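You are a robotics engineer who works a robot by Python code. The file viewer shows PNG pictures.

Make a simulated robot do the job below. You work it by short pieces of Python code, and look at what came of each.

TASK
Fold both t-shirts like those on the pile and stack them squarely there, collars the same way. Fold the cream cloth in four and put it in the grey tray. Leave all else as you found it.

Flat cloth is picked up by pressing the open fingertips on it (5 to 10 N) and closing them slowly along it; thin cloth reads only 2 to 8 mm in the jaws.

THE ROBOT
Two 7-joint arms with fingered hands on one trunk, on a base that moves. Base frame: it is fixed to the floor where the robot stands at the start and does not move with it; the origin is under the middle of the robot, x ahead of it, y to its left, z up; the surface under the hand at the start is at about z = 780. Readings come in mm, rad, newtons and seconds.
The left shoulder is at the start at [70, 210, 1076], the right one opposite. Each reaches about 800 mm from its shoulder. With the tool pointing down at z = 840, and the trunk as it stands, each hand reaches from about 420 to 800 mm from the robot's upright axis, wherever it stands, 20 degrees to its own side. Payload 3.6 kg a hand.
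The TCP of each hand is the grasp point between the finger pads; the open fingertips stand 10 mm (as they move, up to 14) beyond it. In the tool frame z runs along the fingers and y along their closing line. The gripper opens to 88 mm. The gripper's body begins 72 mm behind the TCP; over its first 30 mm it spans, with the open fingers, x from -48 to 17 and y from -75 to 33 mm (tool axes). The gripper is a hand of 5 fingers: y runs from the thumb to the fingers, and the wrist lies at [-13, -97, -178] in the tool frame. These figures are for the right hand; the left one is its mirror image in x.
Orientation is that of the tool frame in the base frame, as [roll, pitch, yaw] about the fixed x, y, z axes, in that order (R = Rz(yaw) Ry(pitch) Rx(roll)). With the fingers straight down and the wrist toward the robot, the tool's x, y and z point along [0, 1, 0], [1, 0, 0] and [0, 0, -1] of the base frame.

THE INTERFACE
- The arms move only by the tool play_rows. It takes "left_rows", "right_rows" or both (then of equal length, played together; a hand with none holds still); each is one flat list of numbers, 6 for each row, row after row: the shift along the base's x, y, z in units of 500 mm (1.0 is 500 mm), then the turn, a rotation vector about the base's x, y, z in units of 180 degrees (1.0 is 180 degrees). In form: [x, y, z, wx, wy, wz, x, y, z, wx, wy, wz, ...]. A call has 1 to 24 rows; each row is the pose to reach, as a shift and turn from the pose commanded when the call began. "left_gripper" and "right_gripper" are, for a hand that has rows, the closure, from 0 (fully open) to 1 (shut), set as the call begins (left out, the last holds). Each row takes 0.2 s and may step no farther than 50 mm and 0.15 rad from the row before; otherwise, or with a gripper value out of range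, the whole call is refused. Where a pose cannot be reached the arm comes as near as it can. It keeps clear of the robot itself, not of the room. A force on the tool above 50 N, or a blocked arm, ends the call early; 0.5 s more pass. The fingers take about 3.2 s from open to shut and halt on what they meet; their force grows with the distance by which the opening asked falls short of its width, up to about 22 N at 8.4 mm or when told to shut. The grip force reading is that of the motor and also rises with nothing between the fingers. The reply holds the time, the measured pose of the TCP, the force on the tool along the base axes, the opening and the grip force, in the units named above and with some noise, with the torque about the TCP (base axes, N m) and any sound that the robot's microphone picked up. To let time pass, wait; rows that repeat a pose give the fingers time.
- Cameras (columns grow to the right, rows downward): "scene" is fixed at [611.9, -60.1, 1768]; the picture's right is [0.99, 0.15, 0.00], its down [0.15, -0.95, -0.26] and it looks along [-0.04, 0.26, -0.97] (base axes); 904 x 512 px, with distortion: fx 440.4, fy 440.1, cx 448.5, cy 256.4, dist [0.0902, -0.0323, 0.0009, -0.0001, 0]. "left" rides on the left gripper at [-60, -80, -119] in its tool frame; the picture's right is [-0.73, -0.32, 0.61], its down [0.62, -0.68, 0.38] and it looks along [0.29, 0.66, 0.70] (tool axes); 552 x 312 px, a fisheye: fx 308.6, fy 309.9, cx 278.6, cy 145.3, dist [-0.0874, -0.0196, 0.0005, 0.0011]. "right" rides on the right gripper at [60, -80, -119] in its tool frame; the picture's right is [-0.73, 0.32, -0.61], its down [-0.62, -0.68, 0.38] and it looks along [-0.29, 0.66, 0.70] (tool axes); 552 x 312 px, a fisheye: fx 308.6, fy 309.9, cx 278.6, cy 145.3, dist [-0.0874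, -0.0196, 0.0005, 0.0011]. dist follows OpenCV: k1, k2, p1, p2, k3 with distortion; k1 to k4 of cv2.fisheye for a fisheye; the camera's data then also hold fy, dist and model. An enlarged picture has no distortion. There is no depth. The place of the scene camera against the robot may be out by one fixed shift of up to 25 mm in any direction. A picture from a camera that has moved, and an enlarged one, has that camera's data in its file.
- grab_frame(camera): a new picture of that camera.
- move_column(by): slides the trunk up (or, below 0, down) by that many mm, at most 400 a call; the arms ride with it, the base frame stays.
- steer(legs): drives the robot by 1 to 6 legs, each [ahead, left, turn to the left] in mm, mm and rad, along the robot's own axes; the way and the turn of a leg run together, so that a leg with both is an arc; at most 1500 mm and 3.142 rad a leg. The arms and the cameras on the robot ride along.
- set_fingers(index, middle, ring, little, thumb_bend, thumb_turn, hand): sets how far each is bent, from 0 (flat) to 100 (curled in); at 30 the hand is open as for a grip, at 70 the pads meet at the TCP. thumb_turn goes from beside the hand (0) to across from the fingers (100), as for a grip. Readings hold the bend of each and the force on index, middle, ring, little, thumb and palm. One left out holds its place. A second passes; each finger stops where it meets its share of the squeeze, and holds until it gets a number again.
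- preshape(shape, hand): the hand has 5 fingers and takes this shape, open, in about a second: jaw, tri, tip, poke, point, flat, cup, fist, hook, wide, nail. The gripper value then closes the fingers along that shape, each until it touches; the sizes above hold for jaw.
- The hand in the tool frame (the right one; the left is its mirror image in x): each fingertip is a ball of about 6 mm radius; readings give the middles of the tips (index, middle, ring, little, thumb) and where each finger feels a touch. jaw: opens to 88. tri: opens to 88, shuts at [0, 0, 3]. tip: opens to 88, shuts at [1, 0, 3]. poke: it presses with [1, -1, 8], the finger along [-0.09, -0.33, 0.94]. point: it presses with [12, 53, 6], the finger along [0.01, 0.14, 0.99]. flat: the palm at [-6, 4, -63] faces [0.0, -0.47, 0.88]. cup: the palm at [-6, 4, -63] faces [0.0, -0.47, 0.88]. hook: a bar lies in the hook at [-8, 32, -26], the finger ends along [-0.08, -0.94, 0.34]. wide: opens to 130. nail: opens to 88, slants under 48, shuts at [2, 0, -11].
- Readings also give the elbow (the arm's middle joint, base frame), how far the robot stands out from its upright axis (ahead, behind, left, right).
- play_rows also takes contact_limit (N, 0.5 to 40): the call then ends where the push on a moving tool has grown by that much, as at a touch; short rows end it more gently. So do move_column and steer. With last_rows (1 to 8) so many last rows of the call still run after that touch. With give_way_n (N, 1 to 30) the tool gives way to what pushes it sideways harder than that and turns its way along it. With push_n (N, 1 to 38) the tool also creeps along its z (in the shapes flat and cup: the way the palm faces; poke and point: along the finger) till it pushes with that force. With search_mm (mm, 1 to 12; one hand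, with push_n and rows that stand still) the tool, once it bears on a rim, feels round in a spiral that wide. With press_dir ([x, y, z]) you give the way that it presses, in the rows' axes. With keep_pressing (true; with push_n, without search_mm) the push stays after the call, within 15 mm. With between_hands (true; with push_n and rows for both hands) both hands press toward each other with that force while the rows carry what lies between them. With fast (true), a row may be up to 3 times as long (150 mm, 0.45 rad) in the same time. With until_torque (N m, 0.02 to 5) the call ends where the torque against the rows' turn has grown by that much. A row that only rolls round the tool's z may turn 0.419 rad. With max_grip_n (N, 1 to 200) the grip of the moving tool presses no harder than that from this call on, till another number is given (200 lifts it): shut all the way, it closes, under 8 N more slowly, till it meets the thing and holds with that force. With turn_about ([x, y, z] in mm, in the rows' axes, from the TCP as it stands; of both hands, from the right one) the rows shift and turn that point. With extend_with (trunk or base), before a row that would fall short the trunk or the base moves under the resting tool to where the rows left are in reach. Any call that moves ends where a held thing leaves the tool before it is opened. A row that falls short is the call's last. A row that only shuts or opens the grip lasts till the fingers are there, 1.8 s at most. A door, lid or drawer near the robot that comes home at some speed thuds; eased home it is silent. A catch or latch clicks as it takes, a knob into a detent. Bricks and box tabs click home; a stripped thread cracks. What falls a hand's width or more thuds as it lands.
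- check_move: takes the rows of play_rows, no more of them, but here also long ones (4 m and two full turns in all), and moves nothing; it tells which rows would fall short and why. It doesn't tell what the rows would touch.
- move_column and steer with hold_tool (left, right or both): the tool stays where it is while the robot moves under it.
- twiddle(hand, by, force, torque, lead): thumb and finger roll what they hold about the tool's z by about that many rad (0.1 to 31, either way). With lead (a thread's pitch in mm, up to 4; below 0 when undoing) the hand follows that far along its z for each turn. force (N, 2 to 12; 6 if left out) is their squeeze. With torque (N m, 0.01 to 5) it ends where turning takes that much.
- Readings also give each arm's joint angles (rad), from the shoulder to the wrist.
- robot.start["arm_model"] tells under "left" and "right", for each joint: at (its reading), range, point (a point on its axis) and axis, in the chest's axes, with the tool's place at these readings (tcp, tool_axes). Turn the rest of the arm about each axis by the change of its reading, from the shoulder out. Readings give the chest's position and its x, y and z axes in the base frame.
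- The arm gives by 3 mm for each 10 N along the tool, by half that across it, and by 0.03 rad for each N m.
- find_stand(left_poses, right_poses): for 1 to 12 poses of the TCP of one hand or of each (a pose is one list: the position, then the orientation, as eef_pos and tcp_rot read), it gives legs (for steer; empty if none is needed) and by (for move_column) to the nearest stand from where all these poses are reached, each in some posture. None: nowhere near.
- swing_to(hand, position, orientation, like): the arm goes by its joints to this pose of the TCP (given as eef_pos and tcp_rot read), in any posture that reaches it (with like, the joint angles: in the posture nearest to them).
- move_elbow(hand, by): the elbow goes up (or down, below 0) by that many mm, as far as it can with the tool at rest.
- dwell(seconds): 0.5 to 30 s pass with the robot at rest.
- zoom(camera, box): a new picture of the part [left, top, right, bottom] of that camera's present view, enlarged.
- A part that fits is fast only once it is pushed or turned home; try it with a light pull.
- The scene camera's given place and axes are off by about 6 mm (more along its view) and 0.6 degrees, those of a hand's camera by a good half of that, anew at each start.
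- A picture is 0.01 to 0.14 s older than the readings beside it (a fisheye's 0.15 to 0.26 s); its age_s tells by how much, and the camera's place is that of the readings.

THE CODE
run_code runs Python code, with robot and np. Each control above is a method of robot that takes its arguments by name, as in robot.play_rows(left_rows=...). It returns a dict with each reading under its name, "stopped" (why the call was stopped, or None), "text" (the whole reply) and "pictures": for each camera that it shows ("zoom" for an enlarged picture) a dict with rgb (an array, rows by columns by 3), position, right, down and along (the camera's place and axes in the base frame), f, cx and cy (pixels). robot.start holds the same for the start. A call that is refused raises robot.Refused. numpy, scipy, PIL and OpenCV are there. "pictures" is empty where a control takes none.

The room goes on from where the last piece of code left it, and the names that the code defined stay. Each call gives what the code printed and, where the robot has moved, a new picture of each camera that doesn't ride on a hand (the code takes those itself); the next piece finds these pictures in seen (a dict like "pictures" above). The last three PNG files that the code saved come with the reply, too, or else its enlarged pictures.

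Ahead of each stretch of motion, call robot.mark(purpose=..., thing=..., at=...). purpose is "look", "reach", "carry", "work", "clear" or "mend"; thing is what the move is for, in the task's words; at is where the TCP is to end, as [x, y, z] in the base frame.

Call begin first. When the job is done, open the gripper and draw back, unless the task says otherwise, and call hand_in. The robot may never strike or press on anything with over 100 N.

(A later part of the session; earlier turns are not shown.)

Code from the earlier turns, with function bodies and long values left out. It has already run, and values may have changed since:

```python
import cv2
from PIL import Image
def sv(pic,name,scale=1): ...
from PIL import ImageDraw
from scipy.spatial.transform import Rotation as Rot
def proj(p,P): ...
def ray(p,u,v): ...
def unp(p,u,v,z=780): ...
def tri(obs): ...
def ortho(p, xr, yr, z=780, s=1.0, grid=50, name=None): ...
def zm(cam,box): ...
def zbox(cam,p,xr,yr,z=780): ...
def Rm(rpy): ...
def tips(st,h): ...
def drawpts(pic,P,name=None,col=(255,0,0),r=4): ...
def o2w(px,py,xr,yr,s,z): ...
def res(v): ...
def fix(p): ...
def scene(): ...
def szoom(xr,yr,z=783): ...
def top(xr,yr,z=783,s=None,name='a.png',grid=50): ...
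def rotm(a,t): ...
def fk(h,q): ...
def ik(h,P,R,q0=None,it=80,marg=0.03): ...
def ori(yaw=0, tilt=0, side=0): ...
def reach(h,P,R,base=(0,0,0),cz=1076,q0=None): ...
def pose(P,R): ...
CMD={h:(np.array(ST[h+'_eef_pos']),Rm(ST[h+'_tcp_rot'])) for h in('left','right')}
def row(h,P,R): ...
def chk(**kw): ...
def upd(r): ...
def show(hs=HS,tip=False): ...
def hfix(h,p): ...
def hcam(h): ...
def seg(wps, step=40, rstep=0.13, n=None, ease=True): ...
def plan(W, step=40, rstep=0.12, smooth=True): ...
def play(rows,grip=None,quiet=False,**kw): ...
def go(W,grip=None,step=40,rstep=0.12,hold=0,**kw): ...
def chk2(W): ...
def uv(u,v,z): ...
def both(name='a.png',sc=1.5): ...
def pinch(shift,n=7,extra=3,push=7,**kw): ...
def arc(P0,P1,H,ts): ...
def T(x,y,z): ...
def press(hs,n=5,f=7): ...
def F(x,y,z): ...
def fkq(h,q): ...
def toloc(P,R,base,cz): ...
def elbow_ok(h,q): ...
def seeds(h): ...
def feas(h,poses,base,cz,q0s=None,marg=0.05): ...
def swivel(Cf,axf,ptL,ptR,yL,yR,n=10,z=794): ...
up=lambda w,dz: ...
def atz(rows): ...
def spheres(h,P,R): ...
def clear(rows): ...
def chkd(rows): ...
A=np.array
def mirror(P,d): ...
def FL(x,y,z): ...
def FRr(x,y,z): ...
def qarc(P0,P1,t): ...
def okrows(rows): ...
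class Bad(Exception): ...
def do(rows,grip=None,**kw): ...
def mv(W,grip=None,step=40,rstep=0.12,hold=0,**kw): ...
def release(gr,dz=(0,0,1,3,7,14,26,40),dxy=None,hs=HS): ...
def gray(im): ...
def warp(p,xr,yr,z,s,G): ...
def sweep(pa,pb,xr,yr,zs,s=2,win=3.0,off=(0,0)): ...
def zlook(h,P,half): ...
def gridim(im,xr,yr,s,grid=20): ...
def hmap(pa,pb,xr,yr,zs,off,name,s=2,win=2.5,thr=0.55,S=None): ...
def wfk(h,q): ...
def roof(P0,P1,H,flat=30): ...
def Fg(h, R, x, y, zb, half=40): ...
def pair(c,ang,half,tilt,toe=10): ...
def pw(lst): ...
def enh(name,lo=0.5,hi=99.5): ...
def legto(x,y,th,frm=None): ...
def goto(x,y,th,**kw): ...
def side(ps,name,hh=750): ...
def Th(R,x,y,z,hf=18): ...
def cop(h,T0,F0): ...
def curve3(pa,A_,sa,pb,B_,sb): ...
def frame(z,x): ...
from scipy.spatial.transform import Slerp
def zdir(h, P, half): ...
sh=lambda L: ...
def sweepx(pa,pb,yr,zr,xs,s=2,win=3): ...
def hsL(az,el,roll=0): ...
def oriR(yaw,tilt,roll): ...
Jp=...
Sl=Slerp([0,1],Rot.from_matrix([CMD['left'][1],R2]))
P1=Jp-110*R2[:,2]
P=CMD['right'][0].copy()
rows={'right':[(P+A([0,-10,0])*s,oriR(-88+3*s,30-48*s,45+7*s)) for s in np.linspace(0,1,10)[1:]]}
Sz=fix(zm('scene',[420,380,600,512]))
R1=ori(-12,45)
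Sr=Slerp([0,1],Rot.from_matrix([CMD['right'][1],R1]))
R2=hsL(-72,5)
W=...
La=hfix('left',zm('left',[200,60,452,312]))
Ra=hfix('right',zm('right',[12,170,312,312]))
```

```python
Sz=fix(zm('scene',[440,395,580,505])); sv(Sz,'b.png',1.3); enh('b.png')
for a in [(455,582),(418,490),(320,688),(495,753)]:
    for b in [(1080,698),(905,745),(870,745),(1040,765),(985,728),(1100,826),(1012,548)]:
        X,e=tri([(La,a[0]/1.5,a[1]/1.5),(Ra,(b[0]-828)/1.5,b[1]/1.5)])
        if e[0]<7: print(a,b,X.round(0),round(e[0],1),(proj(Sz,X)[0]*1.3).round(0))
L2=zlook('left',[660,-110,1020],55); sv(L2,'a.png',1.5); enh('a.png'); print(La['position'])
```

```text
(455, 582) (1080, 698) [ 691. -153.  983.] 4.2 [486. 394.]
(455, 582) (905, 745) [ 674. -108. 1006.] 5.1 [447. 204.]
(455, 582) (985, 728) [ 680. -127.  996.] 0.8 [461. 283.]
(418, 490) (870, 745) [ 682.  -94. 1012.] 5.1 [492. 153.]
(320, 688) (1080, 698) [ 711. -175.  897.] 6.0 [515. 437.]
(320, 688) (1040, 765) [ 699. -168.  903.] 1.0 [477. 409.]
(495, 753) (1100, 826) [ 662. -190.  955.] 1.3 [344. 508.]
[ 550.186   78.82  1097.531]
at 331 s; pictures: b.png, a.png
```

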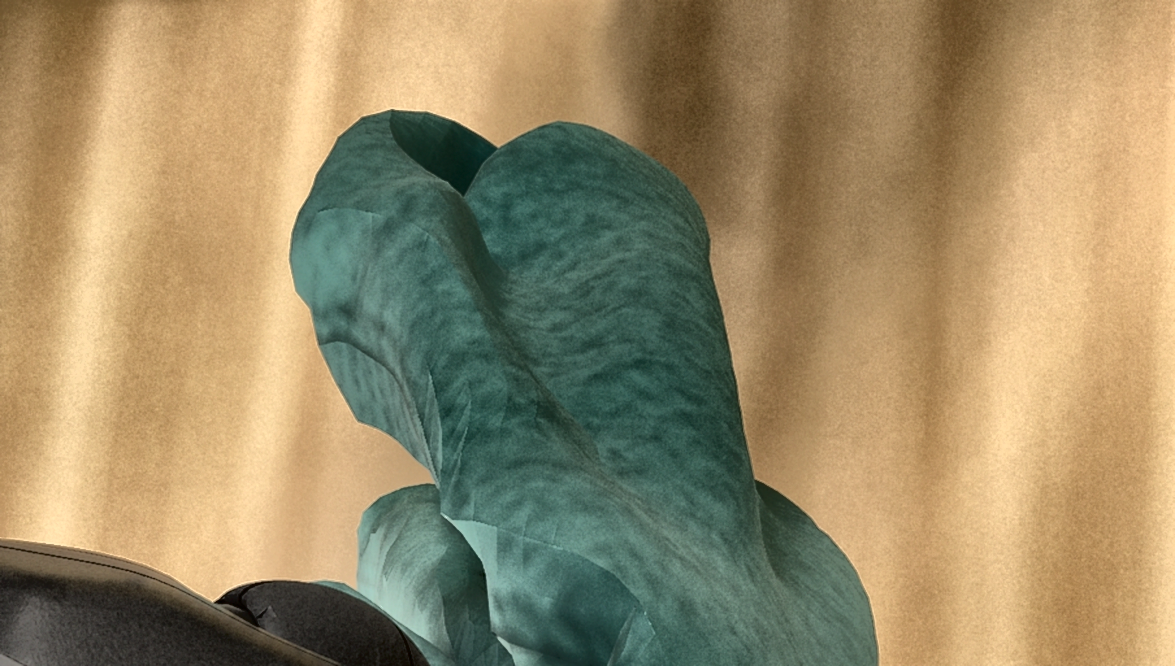

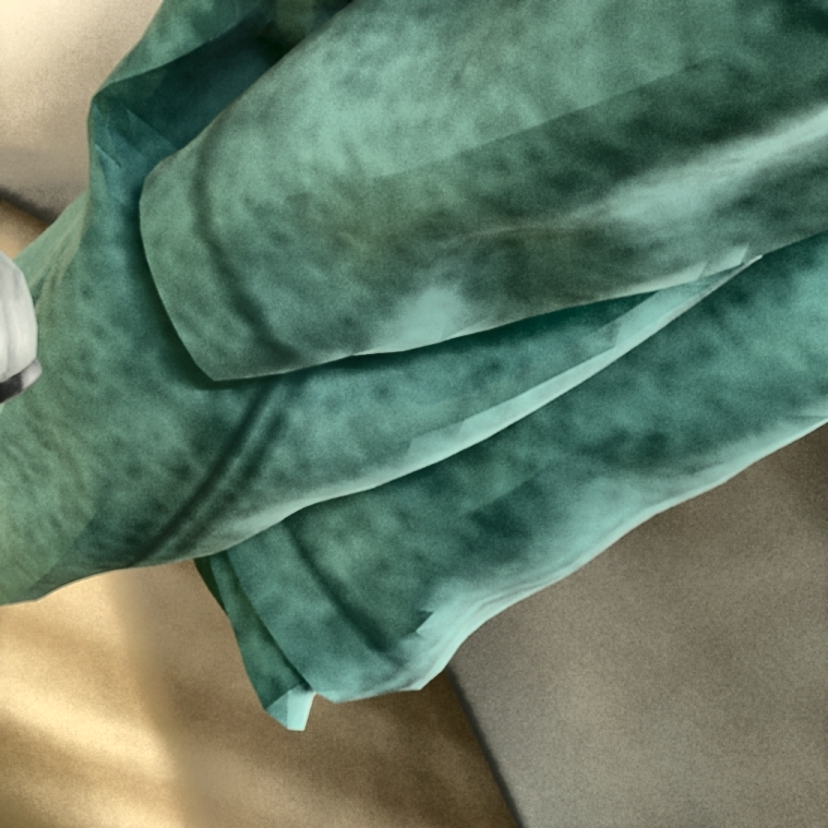

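```python
R2=hsL(-66,0)
r=mv({'left':[(A([648,-48,1018.]),R2)]},step=25,hold=1); show(['left'])
L3=zlook('left',[675,-115,1015],75); sv(L3,'a.png',1.5); enh('a.png')
```

```text
t 331.9 stop None base [95.3, 97.5, -0.367] chest z 1077.5
  left [648.0, -48.0, 1018.5] [-1.591, 1.567, -2.75] F [0.2, -1.5, -2.1] gap 57.9 gf 0.1 ff [0.1, 0.0, 0.1, 0.0, 0.0, 0.0] q [0.73, 0.6, -0.89, 2.21, -0.29, -1.15, 2.64] el [471.0, 345.0, 892.0]
at 332 s; pictures: scene, a.png
```

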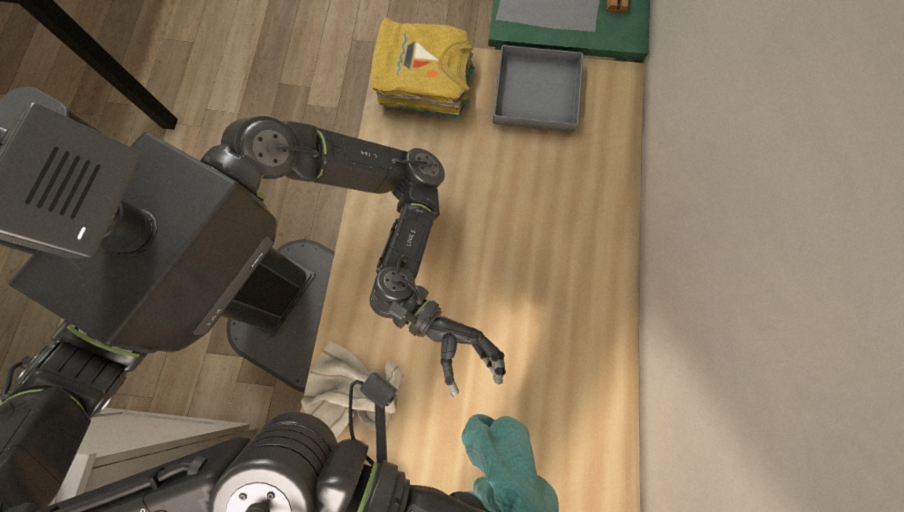

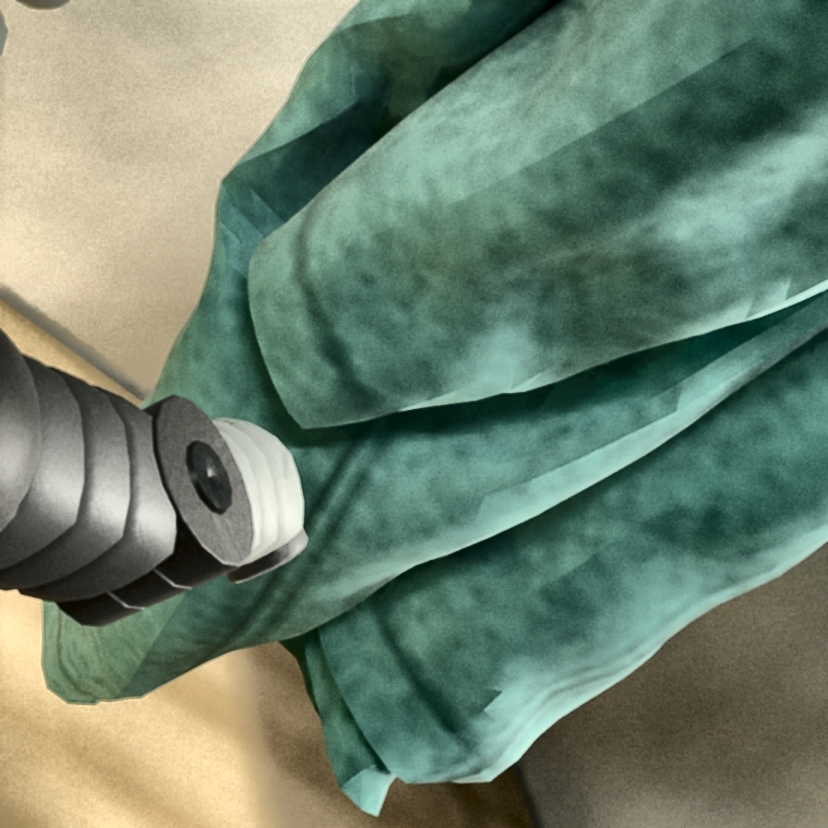

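```python
for n,a,b in [('cuff corner',(217,380),(304,428)),('cuff up',(146,178),(254,250)),('body lobe',(95,97),(222,182)),('notch',(352,356),(400,411)),('hem',(298,729),(377,815))]:
    X,e=tri([(L2,a[0]/1.5,a[1]/1.5),(L3,b[0]/1.5,b[1]/1.5)]); print(n,X.round(0),round(e[0],2))
def depthmap(pa,pb,ds,win=9):
    Ga=cv2.GaussianBlur(cv2.cvtColor(pa['rgb'],cv2.COLOR_RGB2GRAY).astype(np.float32),(0,0),1.3); Gb=cv2.GaussianBlur(cv2.cvtColor(pb['rgb'],cv2.COLOR_RGB2GRAY).astype(np.float32),(0,0),1.3)
    h,w=Ga.shape; U,Vv=np.meshgrid(np.arange(w),np.arange(h)); D=((U-pa['cx'])/pa['f'])[...,None]*pa['right']+((Vv-pa['cy'])/pa['f'])[...,None]*pa['down']+pa['along']
    B=lambda x,k:cv2.GaussianBlur(x,(0,0),k); a=Ga-B(Ga,7); aa=B(a*a,win)+.02; C=[]
    for d in ds:
        q=proj(pb,(pa['position']+D*d).reshape(-1,3)).reshape(h,w,2).astype(np.float32); b=cv2.remap(Gb,q[...,0],q[...,1],cv2.INTER_LINEAR); b=b-B(b,7)
        C.append(B(a*b,win)/np.sqrt(aa*(B(b*b,win)+.02)))
    C=A(C); Z=A(ds)[C.argmax(0)]; return pa['position']+D*Z[...,None],C.max(0)
Pm,Cm=depthmap(L3,L2,np.arange(150,300,2.),12)
im=Image.fromarray(L3['rgb']).resize((1104,1104)); d=ImageDraw.Draw(im)
for v in range(15,552,30):
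    for u in range(20,552,40):
        if Cm[v,u]>0.5: d.text((2*u-30,2*v-5),'%d,%d,%d'%tuple(Pm[v,u]),fill=(255,255,0))
im.save('a.png')
```

```text
cuff corner [ 684. -133.  993.] 0.6
cuff up [ 713. -121. 1000.] 0.01
body lobe [ 730. -117.  999.] 0.33
notch [ 677. -135. 1012.] 1.73
hem [ 665. -202.  949.] 1.42
at 332 s; pictures: a.png
```

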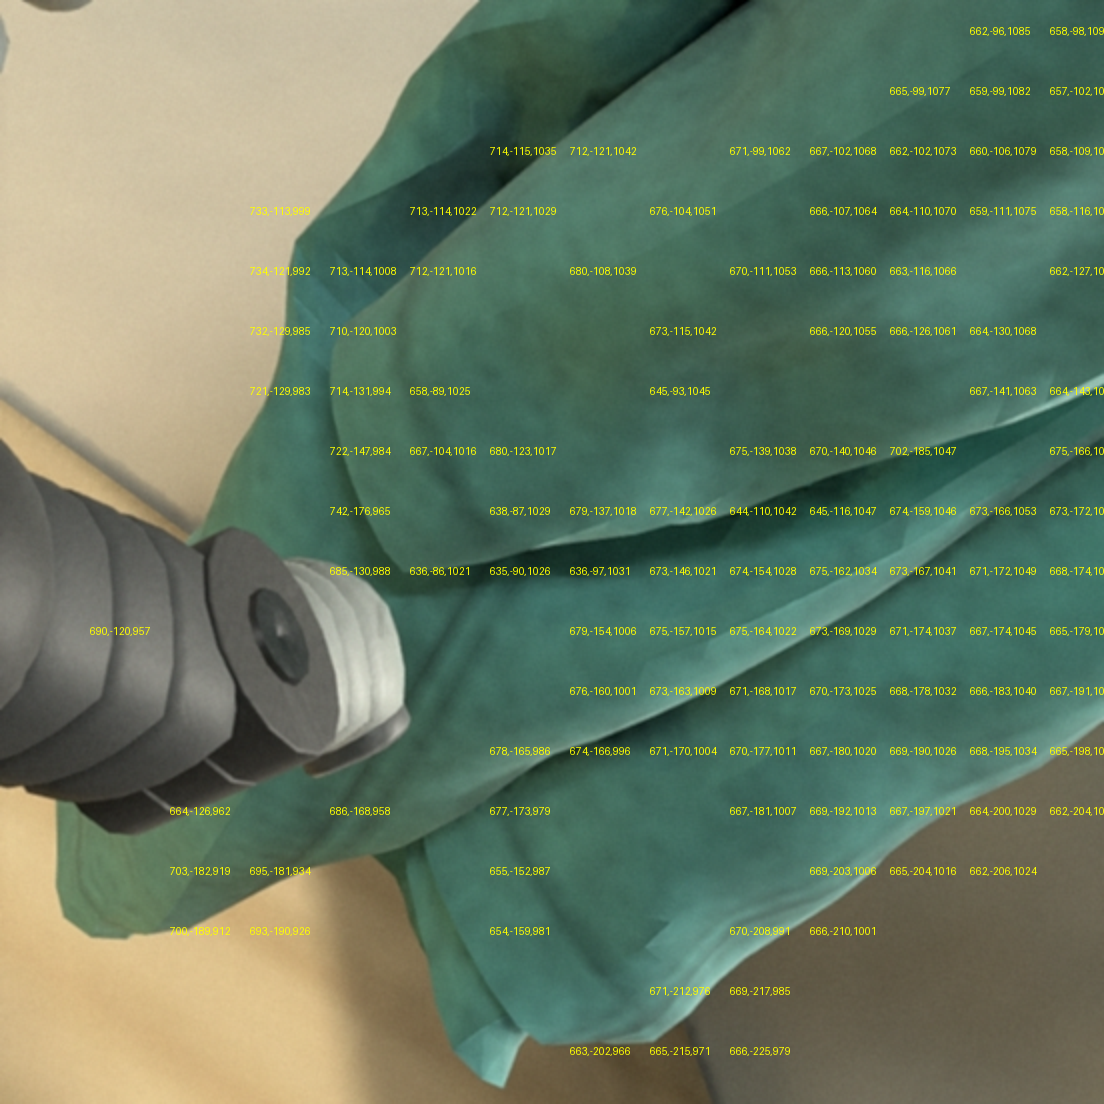

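```python
R2=frame([0.36,-0.93,-0.08],[0.22,0.0,-0.95]); print(R2.round(2))
G=A([668,-107,1062.])
r=mv({'left':[(G-35*R2[:,2],R2),(G,R2)]},grip={'left':0.66},step=18,hold=1); show(['left'],tip=True)
L3=zlook('left',CMD['left'][0],85); Ra=zlook('right',CMD['left'][0],60); Sz=fix(zm('scene',[420,375,560,490]))
side([L3,Ra],'a.png',828); sv(Sz,'b.png',1.2)
```

```text
[[ 0.17  0.92  0.36]
 [ 0.15  0.34 -0.93]
 [-0.97  0.21 -0.08]]
t 333.6 stop None base [95.3, 97.5, -0.367] chest z 1077.4
  left [668.0, -107.0, 1062.0] [1.921, 1.34, 0.718] F [0.4, -1.7, -2.4] gap 27.6 gf 0.0 ff [0.0, 0.1, 0.1, 0.1, 0.0, 0.0] q [0.91, 0.45, -0.91, 2.01, -0.25, -1.08, 2.38] el [498.0, 289.0, 915.0]
    tips [[687.9, -105.1, 1071.6], [690.2, -102.1, 1057.4], [691.1, -96.2, 1044.5], [691.4, -84.6, 1033.0], [649.7, -117.1, 1057.6]]
at 334 s; pictures: scene, a.png, b.png
```

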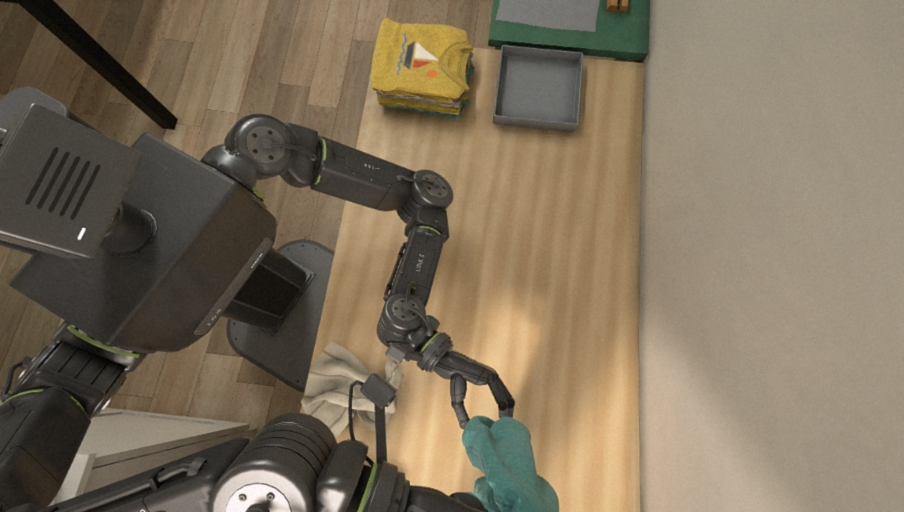

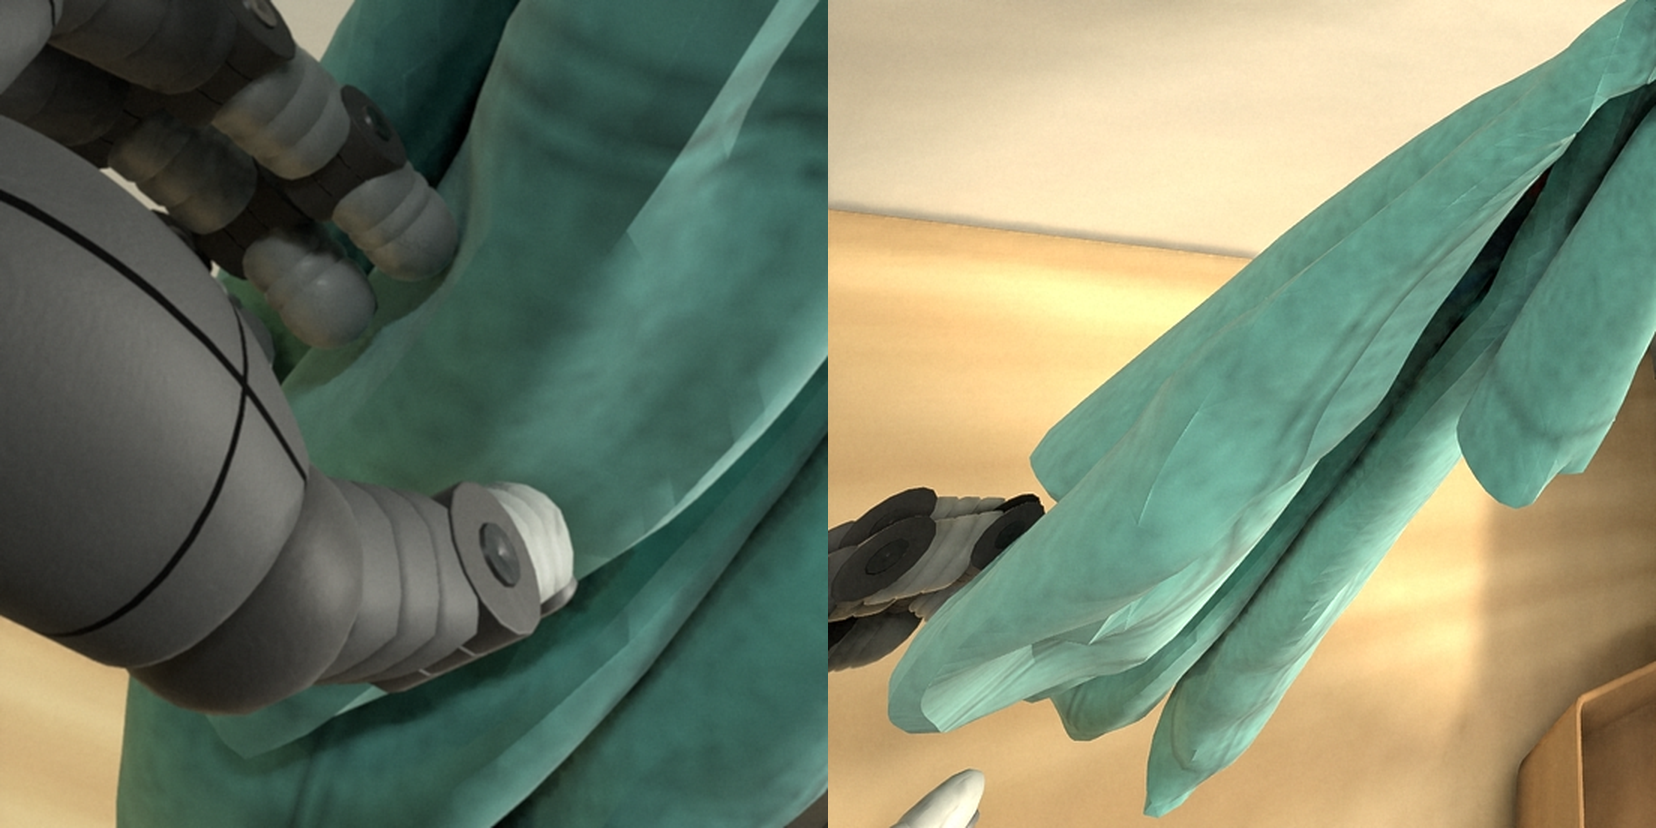

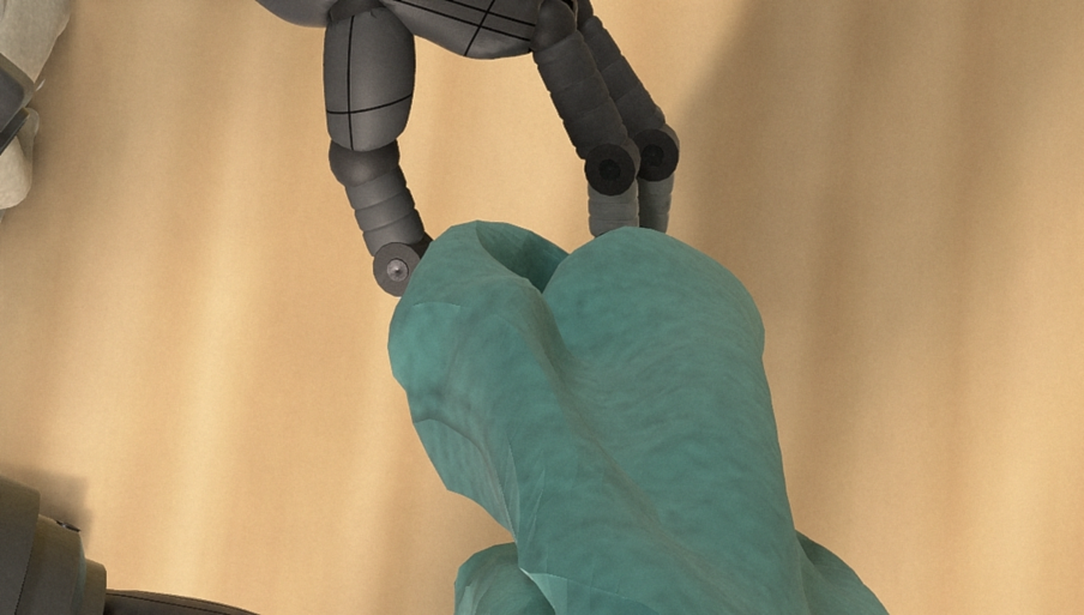

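```python
P0=CMD['left'][0].copy()
rows={'left':[(P0+(R2[:,2]*15+R2[:,1]*7)*min(1,(i+1)/4),R2) for i in range(8)]}
r=do(rows,grip={'left':1}); show(['left'],tip=True)
La=zlook('left',CMD['left'][0],85)
robot.mark(purpose='work',thing='teal t-shirt',at=[680,-20,1125])
r=mv({'left':[(A([672,-75,1078.]),R2),(A([672,-10,1125.]),frame([0.36,-0.88,-0.3],[0.22,0.3,-0.95]))]},step=25); show(['left'])
Lb=hfix('left',zm('left',[240,100,452,312])); Ra=hfix('right',zm('right',[12,170,312,312]))
side([La,Lb,Ra],'a.png',560)
```

```text
t 335.9 stop None base [95.3, 97.5, -0.367] chest z 1077.9
  left [680.1, -119.2, 1062.2] [1.923, 1.342, 0.712] F [-0.2, -1.7, -1.5] gap 0.0 gf 22.3 ff [0.0, 0.1, 0.0, 0.0, 0.0, 0.0] q [0.94, 0.43, -0.92, 1.94, -0.25, -1.04, 2.4] el [502.0, 281.0, 921.0]
    tips [[682.3, -124.2, 1068.2], [683.3, -122.7, 1053.9], [683.2, -116.2, 1039.3], [683.4, -104.3, 1029.2], [674.9, -125.2, 1059.8]]
t 338.1 stop None base [95.3, 97.5, -0.367] chest z 1077.9
  left [671.8, -9.8, 1124.9] [2.366, 1.135, 1.127] F [-0.4, -2.2, -1.9] gap 0.0 gf 21.6 ff [0.0, 0.1, 0.0, 0.1, 0.0, 0.0] q [1.13, 0.8, -0.83, 2.21, 0.3, -1.18, 2.12] el [513.0, 383.0, 998.0]
at 340 s; pictures: scene, a.png
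```

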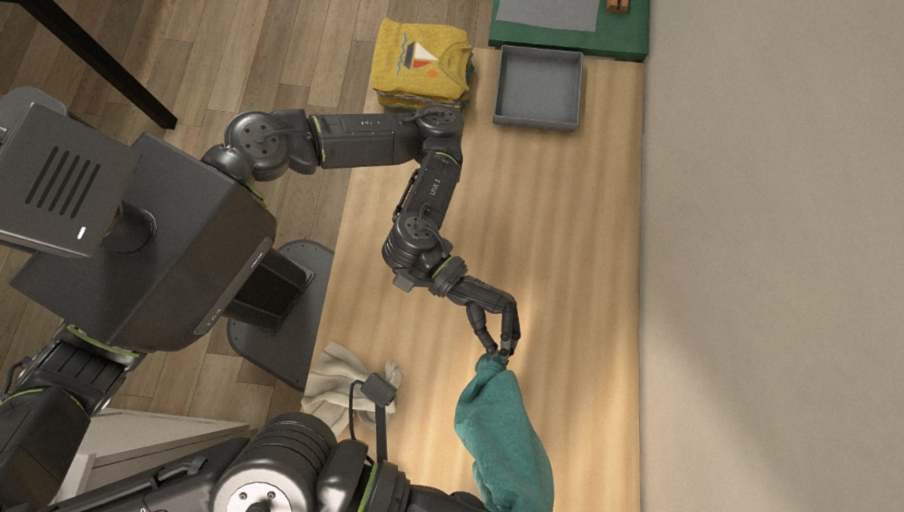

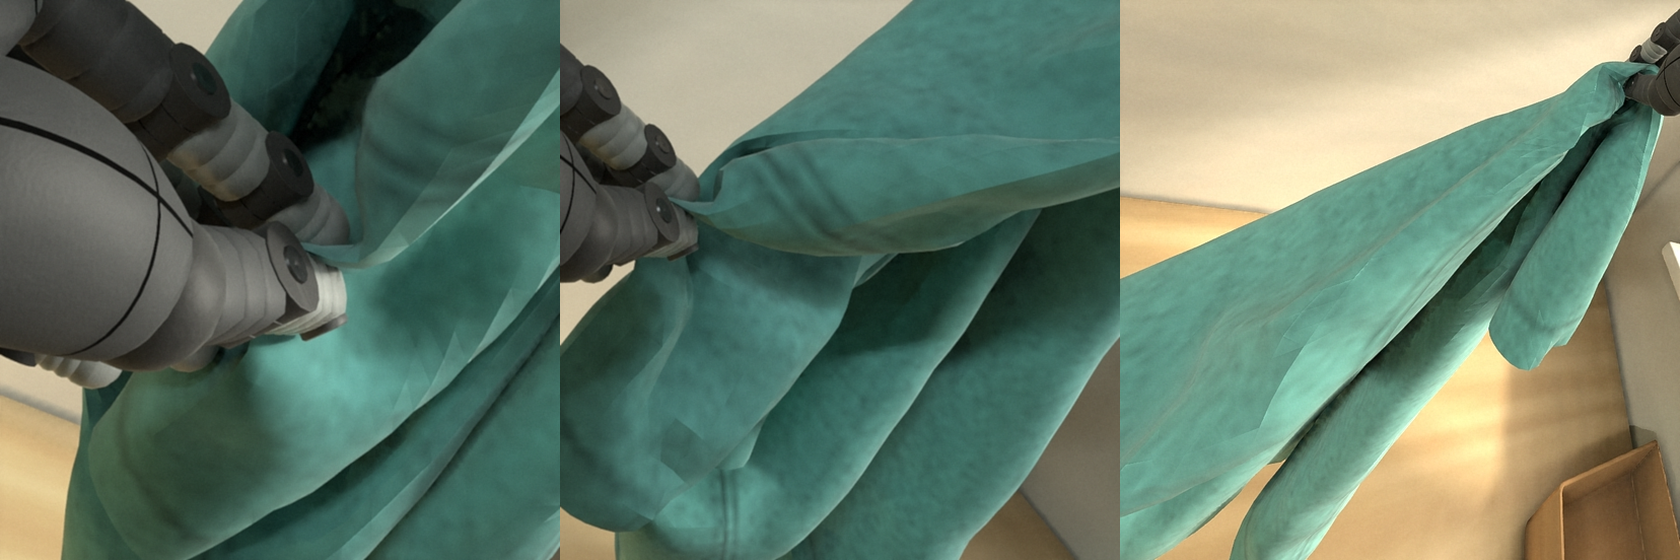

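```python
robot.mark(purpose='work',thing='teal t-shirt',at=[720,0,1275])
E=pair([675,-122,1280],-21,136,28,15)
Sl=Slerp([0,1],Rot.from_matrix([CMD['left'][1],E['left'][1]])); Sr=Slerp([0,1],Rot.from_matrix([CMD['right'][1],E['right'][1]]))
W={'left':[(A([697,12,1205.]),Sl(0.5).as_matrix()),E['left']],'right':[(A([660,-222,1310.]),Sr(0.5).as_matrix()),E['right']]}
rows=plan(W,28); chkd(rows); print([round(np.linalg.norm(a[0]-b[0])) for a,b in zip(rows['left'],rows['right'])])
r=do(rows); show()
Lz=hfix('left',zm('left',[240,170,540,312])); Rz_=hfix('right',zm('right',[12,170,312,312])); side([Lz,Rz_],'a.png',828); both('b.png',1.5)
```

```text
every row is in reach
rows 11 clear (np.float64(171.2), 0)
[253, 254, 255, 257, 259, 259, 261, 264, 267, 269, 272]
t 343.0 stop None base [95.3, 97.5, -0.367] chest z 1078.3
  left [723.0, 5.2, 1279.9] [2.649, 0.002, 0.947] F [0.1, -0.8, -1.3] gap 0.0 gf 22.1 ff [0.0, 0.0, 0.1, 0.1, 0.0, 0.0] q [2.08, 0.62, -1.29, 1.4, 1.28, -1.24, 0.59] el [506.0, 333.0, 1215.0]
  right [626.2, -249.5, 1280.4] [2.655, 0.008, 1.469] F [0.3, 0.6, 1.8] gap 0.0 gf 21.8 ff [0.0, 0.0, 0.0, 0.1, 0.0, 0.0] q [2.49, 0.59, -1.95, 1.38, 1.69, -0.88, 0.6] el [193.0, -323.0, 1286.0]
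at 345 s; pictures: scene, a.png, b.png
```

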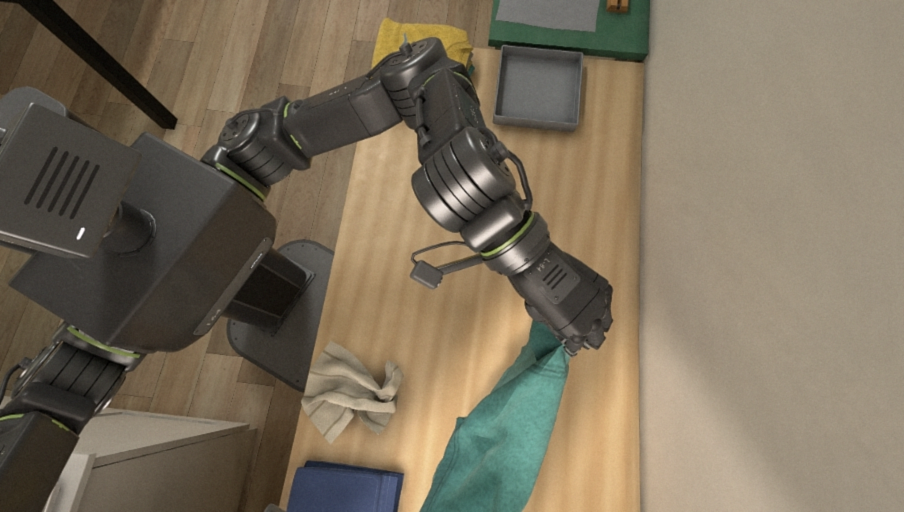

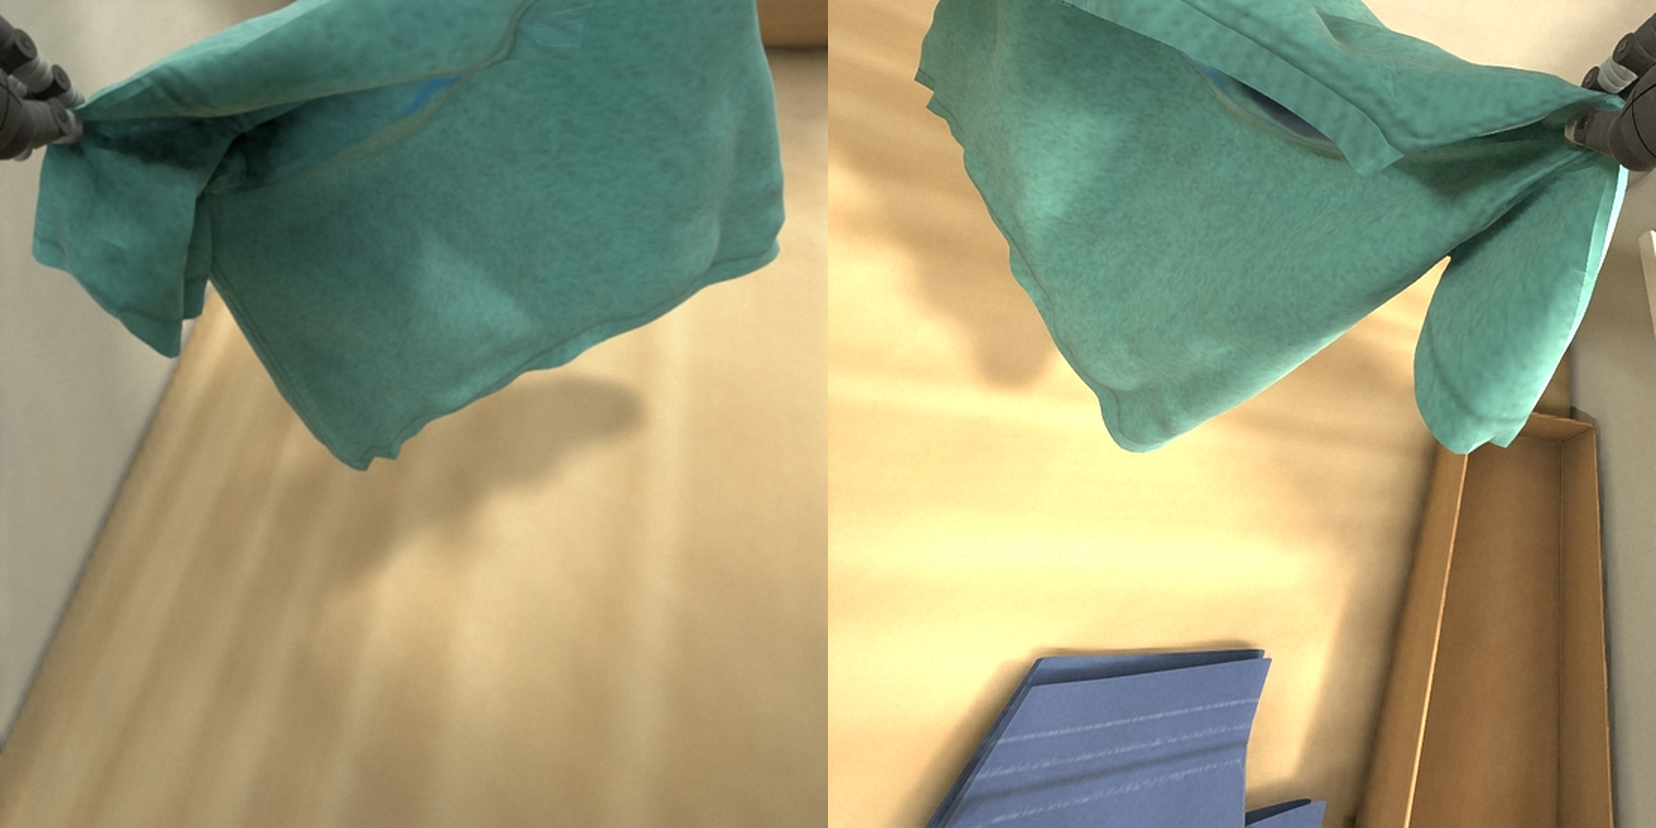

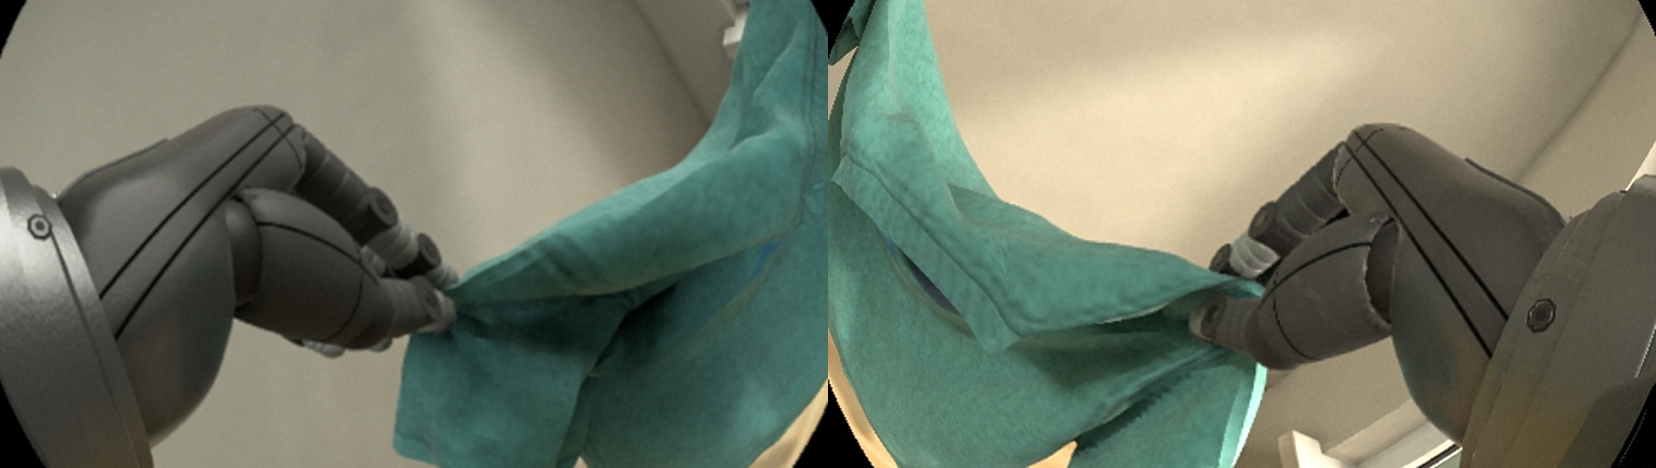

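```python
robot.mark(purpose='carry',thing='teal t-shirt',at=[520,304,800])
r=goto(45,304,0); show()
Lz=hfix('left',zm('left',[240,170,540,312])); Rz_=hfix('right',zm('right',[12,170,312,312])); side([Lz,Rz_],'a.png',828)
W=pw([pair([760,304,1250],0,141,34,15),pair([835,304,1180],0,145,38,15),pair([815,304,1125],0,145,36,15),pair([700,304,1020],0,145,25,15),pair([560,304,915],0,145,10,15),pair([465,304,870],0,145,0,15)])
rows=plan(W,35); chkd(rows)
```

```text
t 347.5 stop None base [47.3, 304.4, 0.007] chest z 1078.2
  left [665.0, 444.5, 1280.0] [2.651, 0.0, 1.314] F [-0.1, -1.2, -0.8] gap 0.0 gf 22.5 ff [0.1, 0.0, 0.1, 0.0, 0.0, 0.1] q [2.08, 0.62, -1.28, 1.39, 1.28, -1.24, 0.58] el [343.0, 672.0, 1215.0]
  right [667.2, 171.9, 1279.5] [2.656, 0.002, 1.842] F [0.3, 0.4, 0.3] gap 0.0 gf 22.0 ff [0.0, 0.0, 0.0, 0.0, 0.1, 0.1] q [2.49, 0.59, -1.95, 1.38, 1.69, -0.88, 0.61] el [290.0, -54.0, 1286.0]
every row is in reach
rows 20 clear (np.float64(179.5), 19)
at 351 s; pictures: scene, a.png
```

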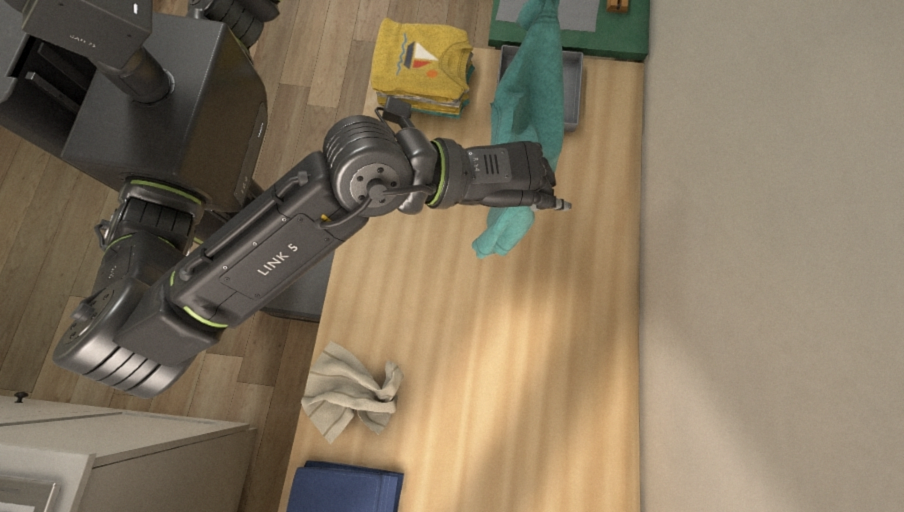

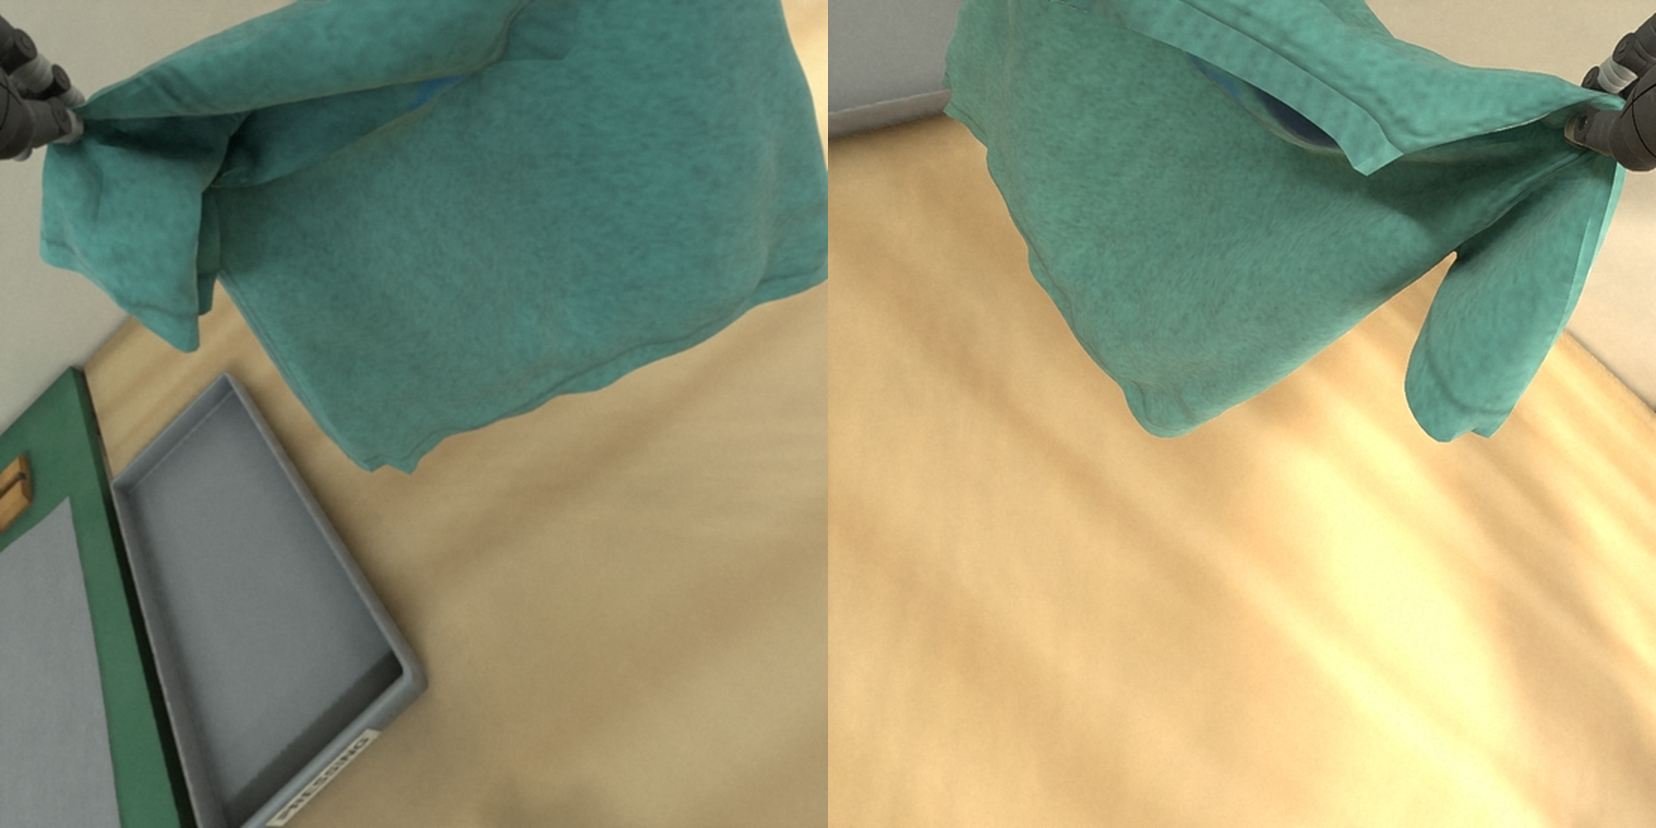

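```python
def depthshow(pa,pb,ds,name,win=10,thr=0.5,dv=28,du=44):
    Pm,Cm=depthmap(pa,pb,ds,win); im=Image.fromarray(pa['rgb']).resize((1104,1104)); d=ImageDraw.Draw(im)
    for v in range(14,552,dv):
        for u in range(22,552,du):
            if Cm[v,u]>thr: d.text((2*u-32,2*v-5),'%d,%d,%d'%tuple(Pm[v,u]),fill=(255,255,0))
    im.save(name); return Pm,Cm
Lz=zlook('left',[665,300,1000],100); Rz_=zlook('right',[665,300,1000],100)
Lw=hfix('left',zm('left',[240,170,540,312])); Rw=hfix('right',zm('right',[12,170,312,312]))
for a,b in [((372,468),(948,108)),((412,472),(948,108))]:
    print(tri([(Lw,a[0]/1.5,a[1]/1.5),(Rw,(b[0]-828)/1.5,b[1]/1.5)]))
_=depthshow(Lw,Rw,np.arange(120,480,3.),'a.png',thr=0.45)
```

```text
(array([666.268, 484.167, 913.312]), [7.356311624184238, 7.3563116241843804])
(array([648.847, 459.296, 951.117]), [11.90642774489407, 11.906427744894374])
at 351 s; pictures: a.png
```

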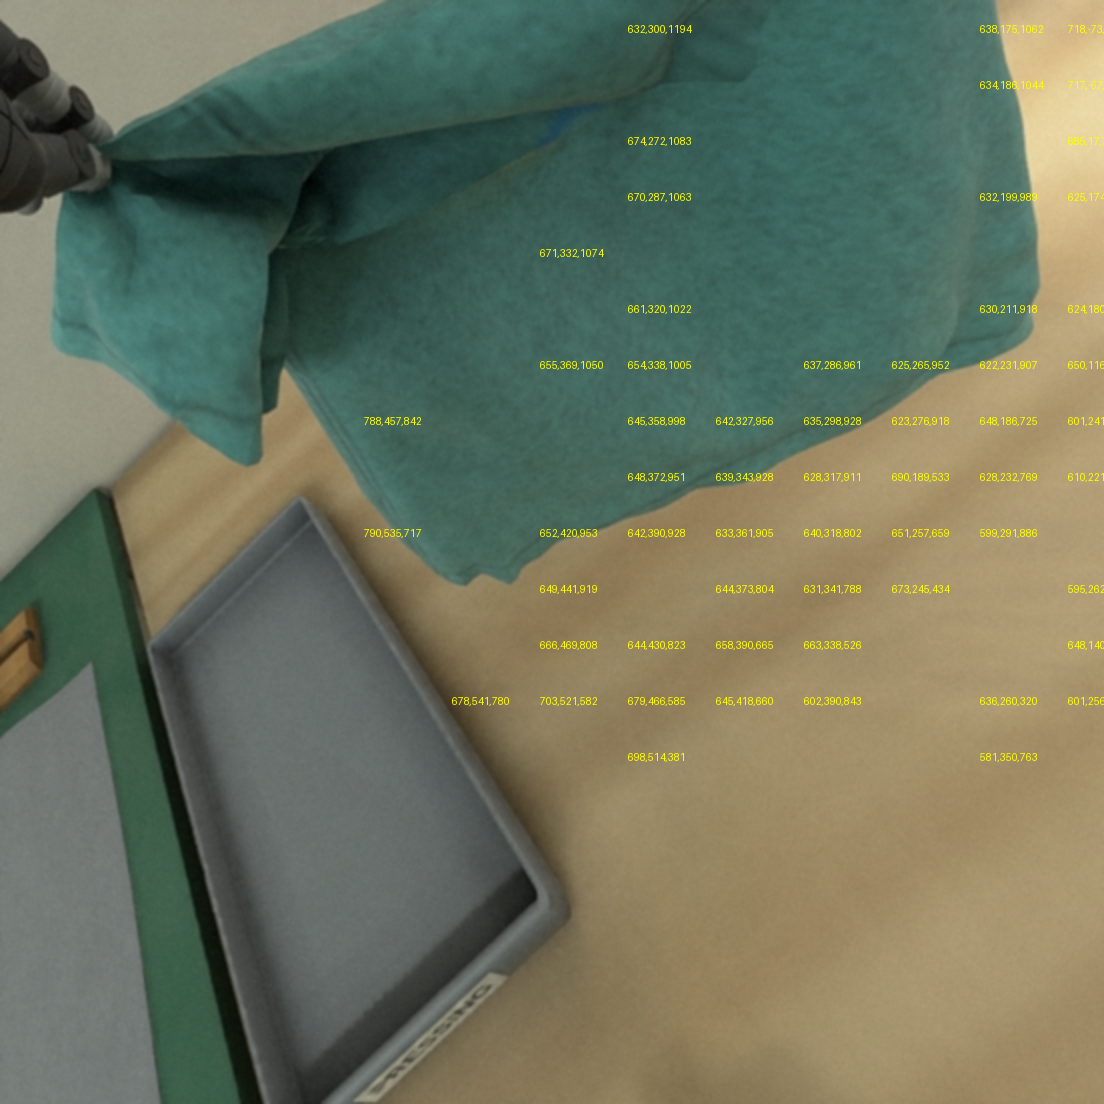

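```python
yc=296
W=pw([pair([770,yc+6,1250],0,140,35,15),pair([845,yc,1200],0,143,42,15),pair([780,yc,1158],0,144,36,15),pair([690,yc,1105],0,144,28,15),pair([600,yc,1020],0,144,20,15),pair([520,yc,925],0,144,14,15),pair([490,yc,895],0,144,12,15)])
r=mv(W,step=36); show()
p=top((330,930),(-30,600),z=785,name='a.png'); both('b.png',1.5)
```

```text
t 356.7 stop None base [47.3, 304.4, 0.007] chest z 1077.4
  left [488.6, 442.3, 895.0] [2.929, 0.005, 1.313] F [0.0, -1.1, -0.9] gap 0.0 gf 21.6 ff [0.1, 0.0, 0.0, 0.1, 0.0, 0.0] q [1.46, 1.08, -1.57, 2.48, 0.64, -1.24, 1.3] el [285.0, 771.0, 1058.0]
  right [488.8, 153.5, 895.0] [2.93, 0.002, 1.829] F [-0.2, 0.1, 0.9] gap 0.0 gf 21.6 ff [0.0, 0.1, 0.0, 0.0, 0.0, 0.1] q [2.02, 1.05, -2.19, 2.49, 0.62, -1.04, 1.52] el [282.0, -159.0, 1138.0]
ortho a.png (330, 930) (-30, 600) s 1.587
at 357 s; pictures: scene, a.png, b.png
```

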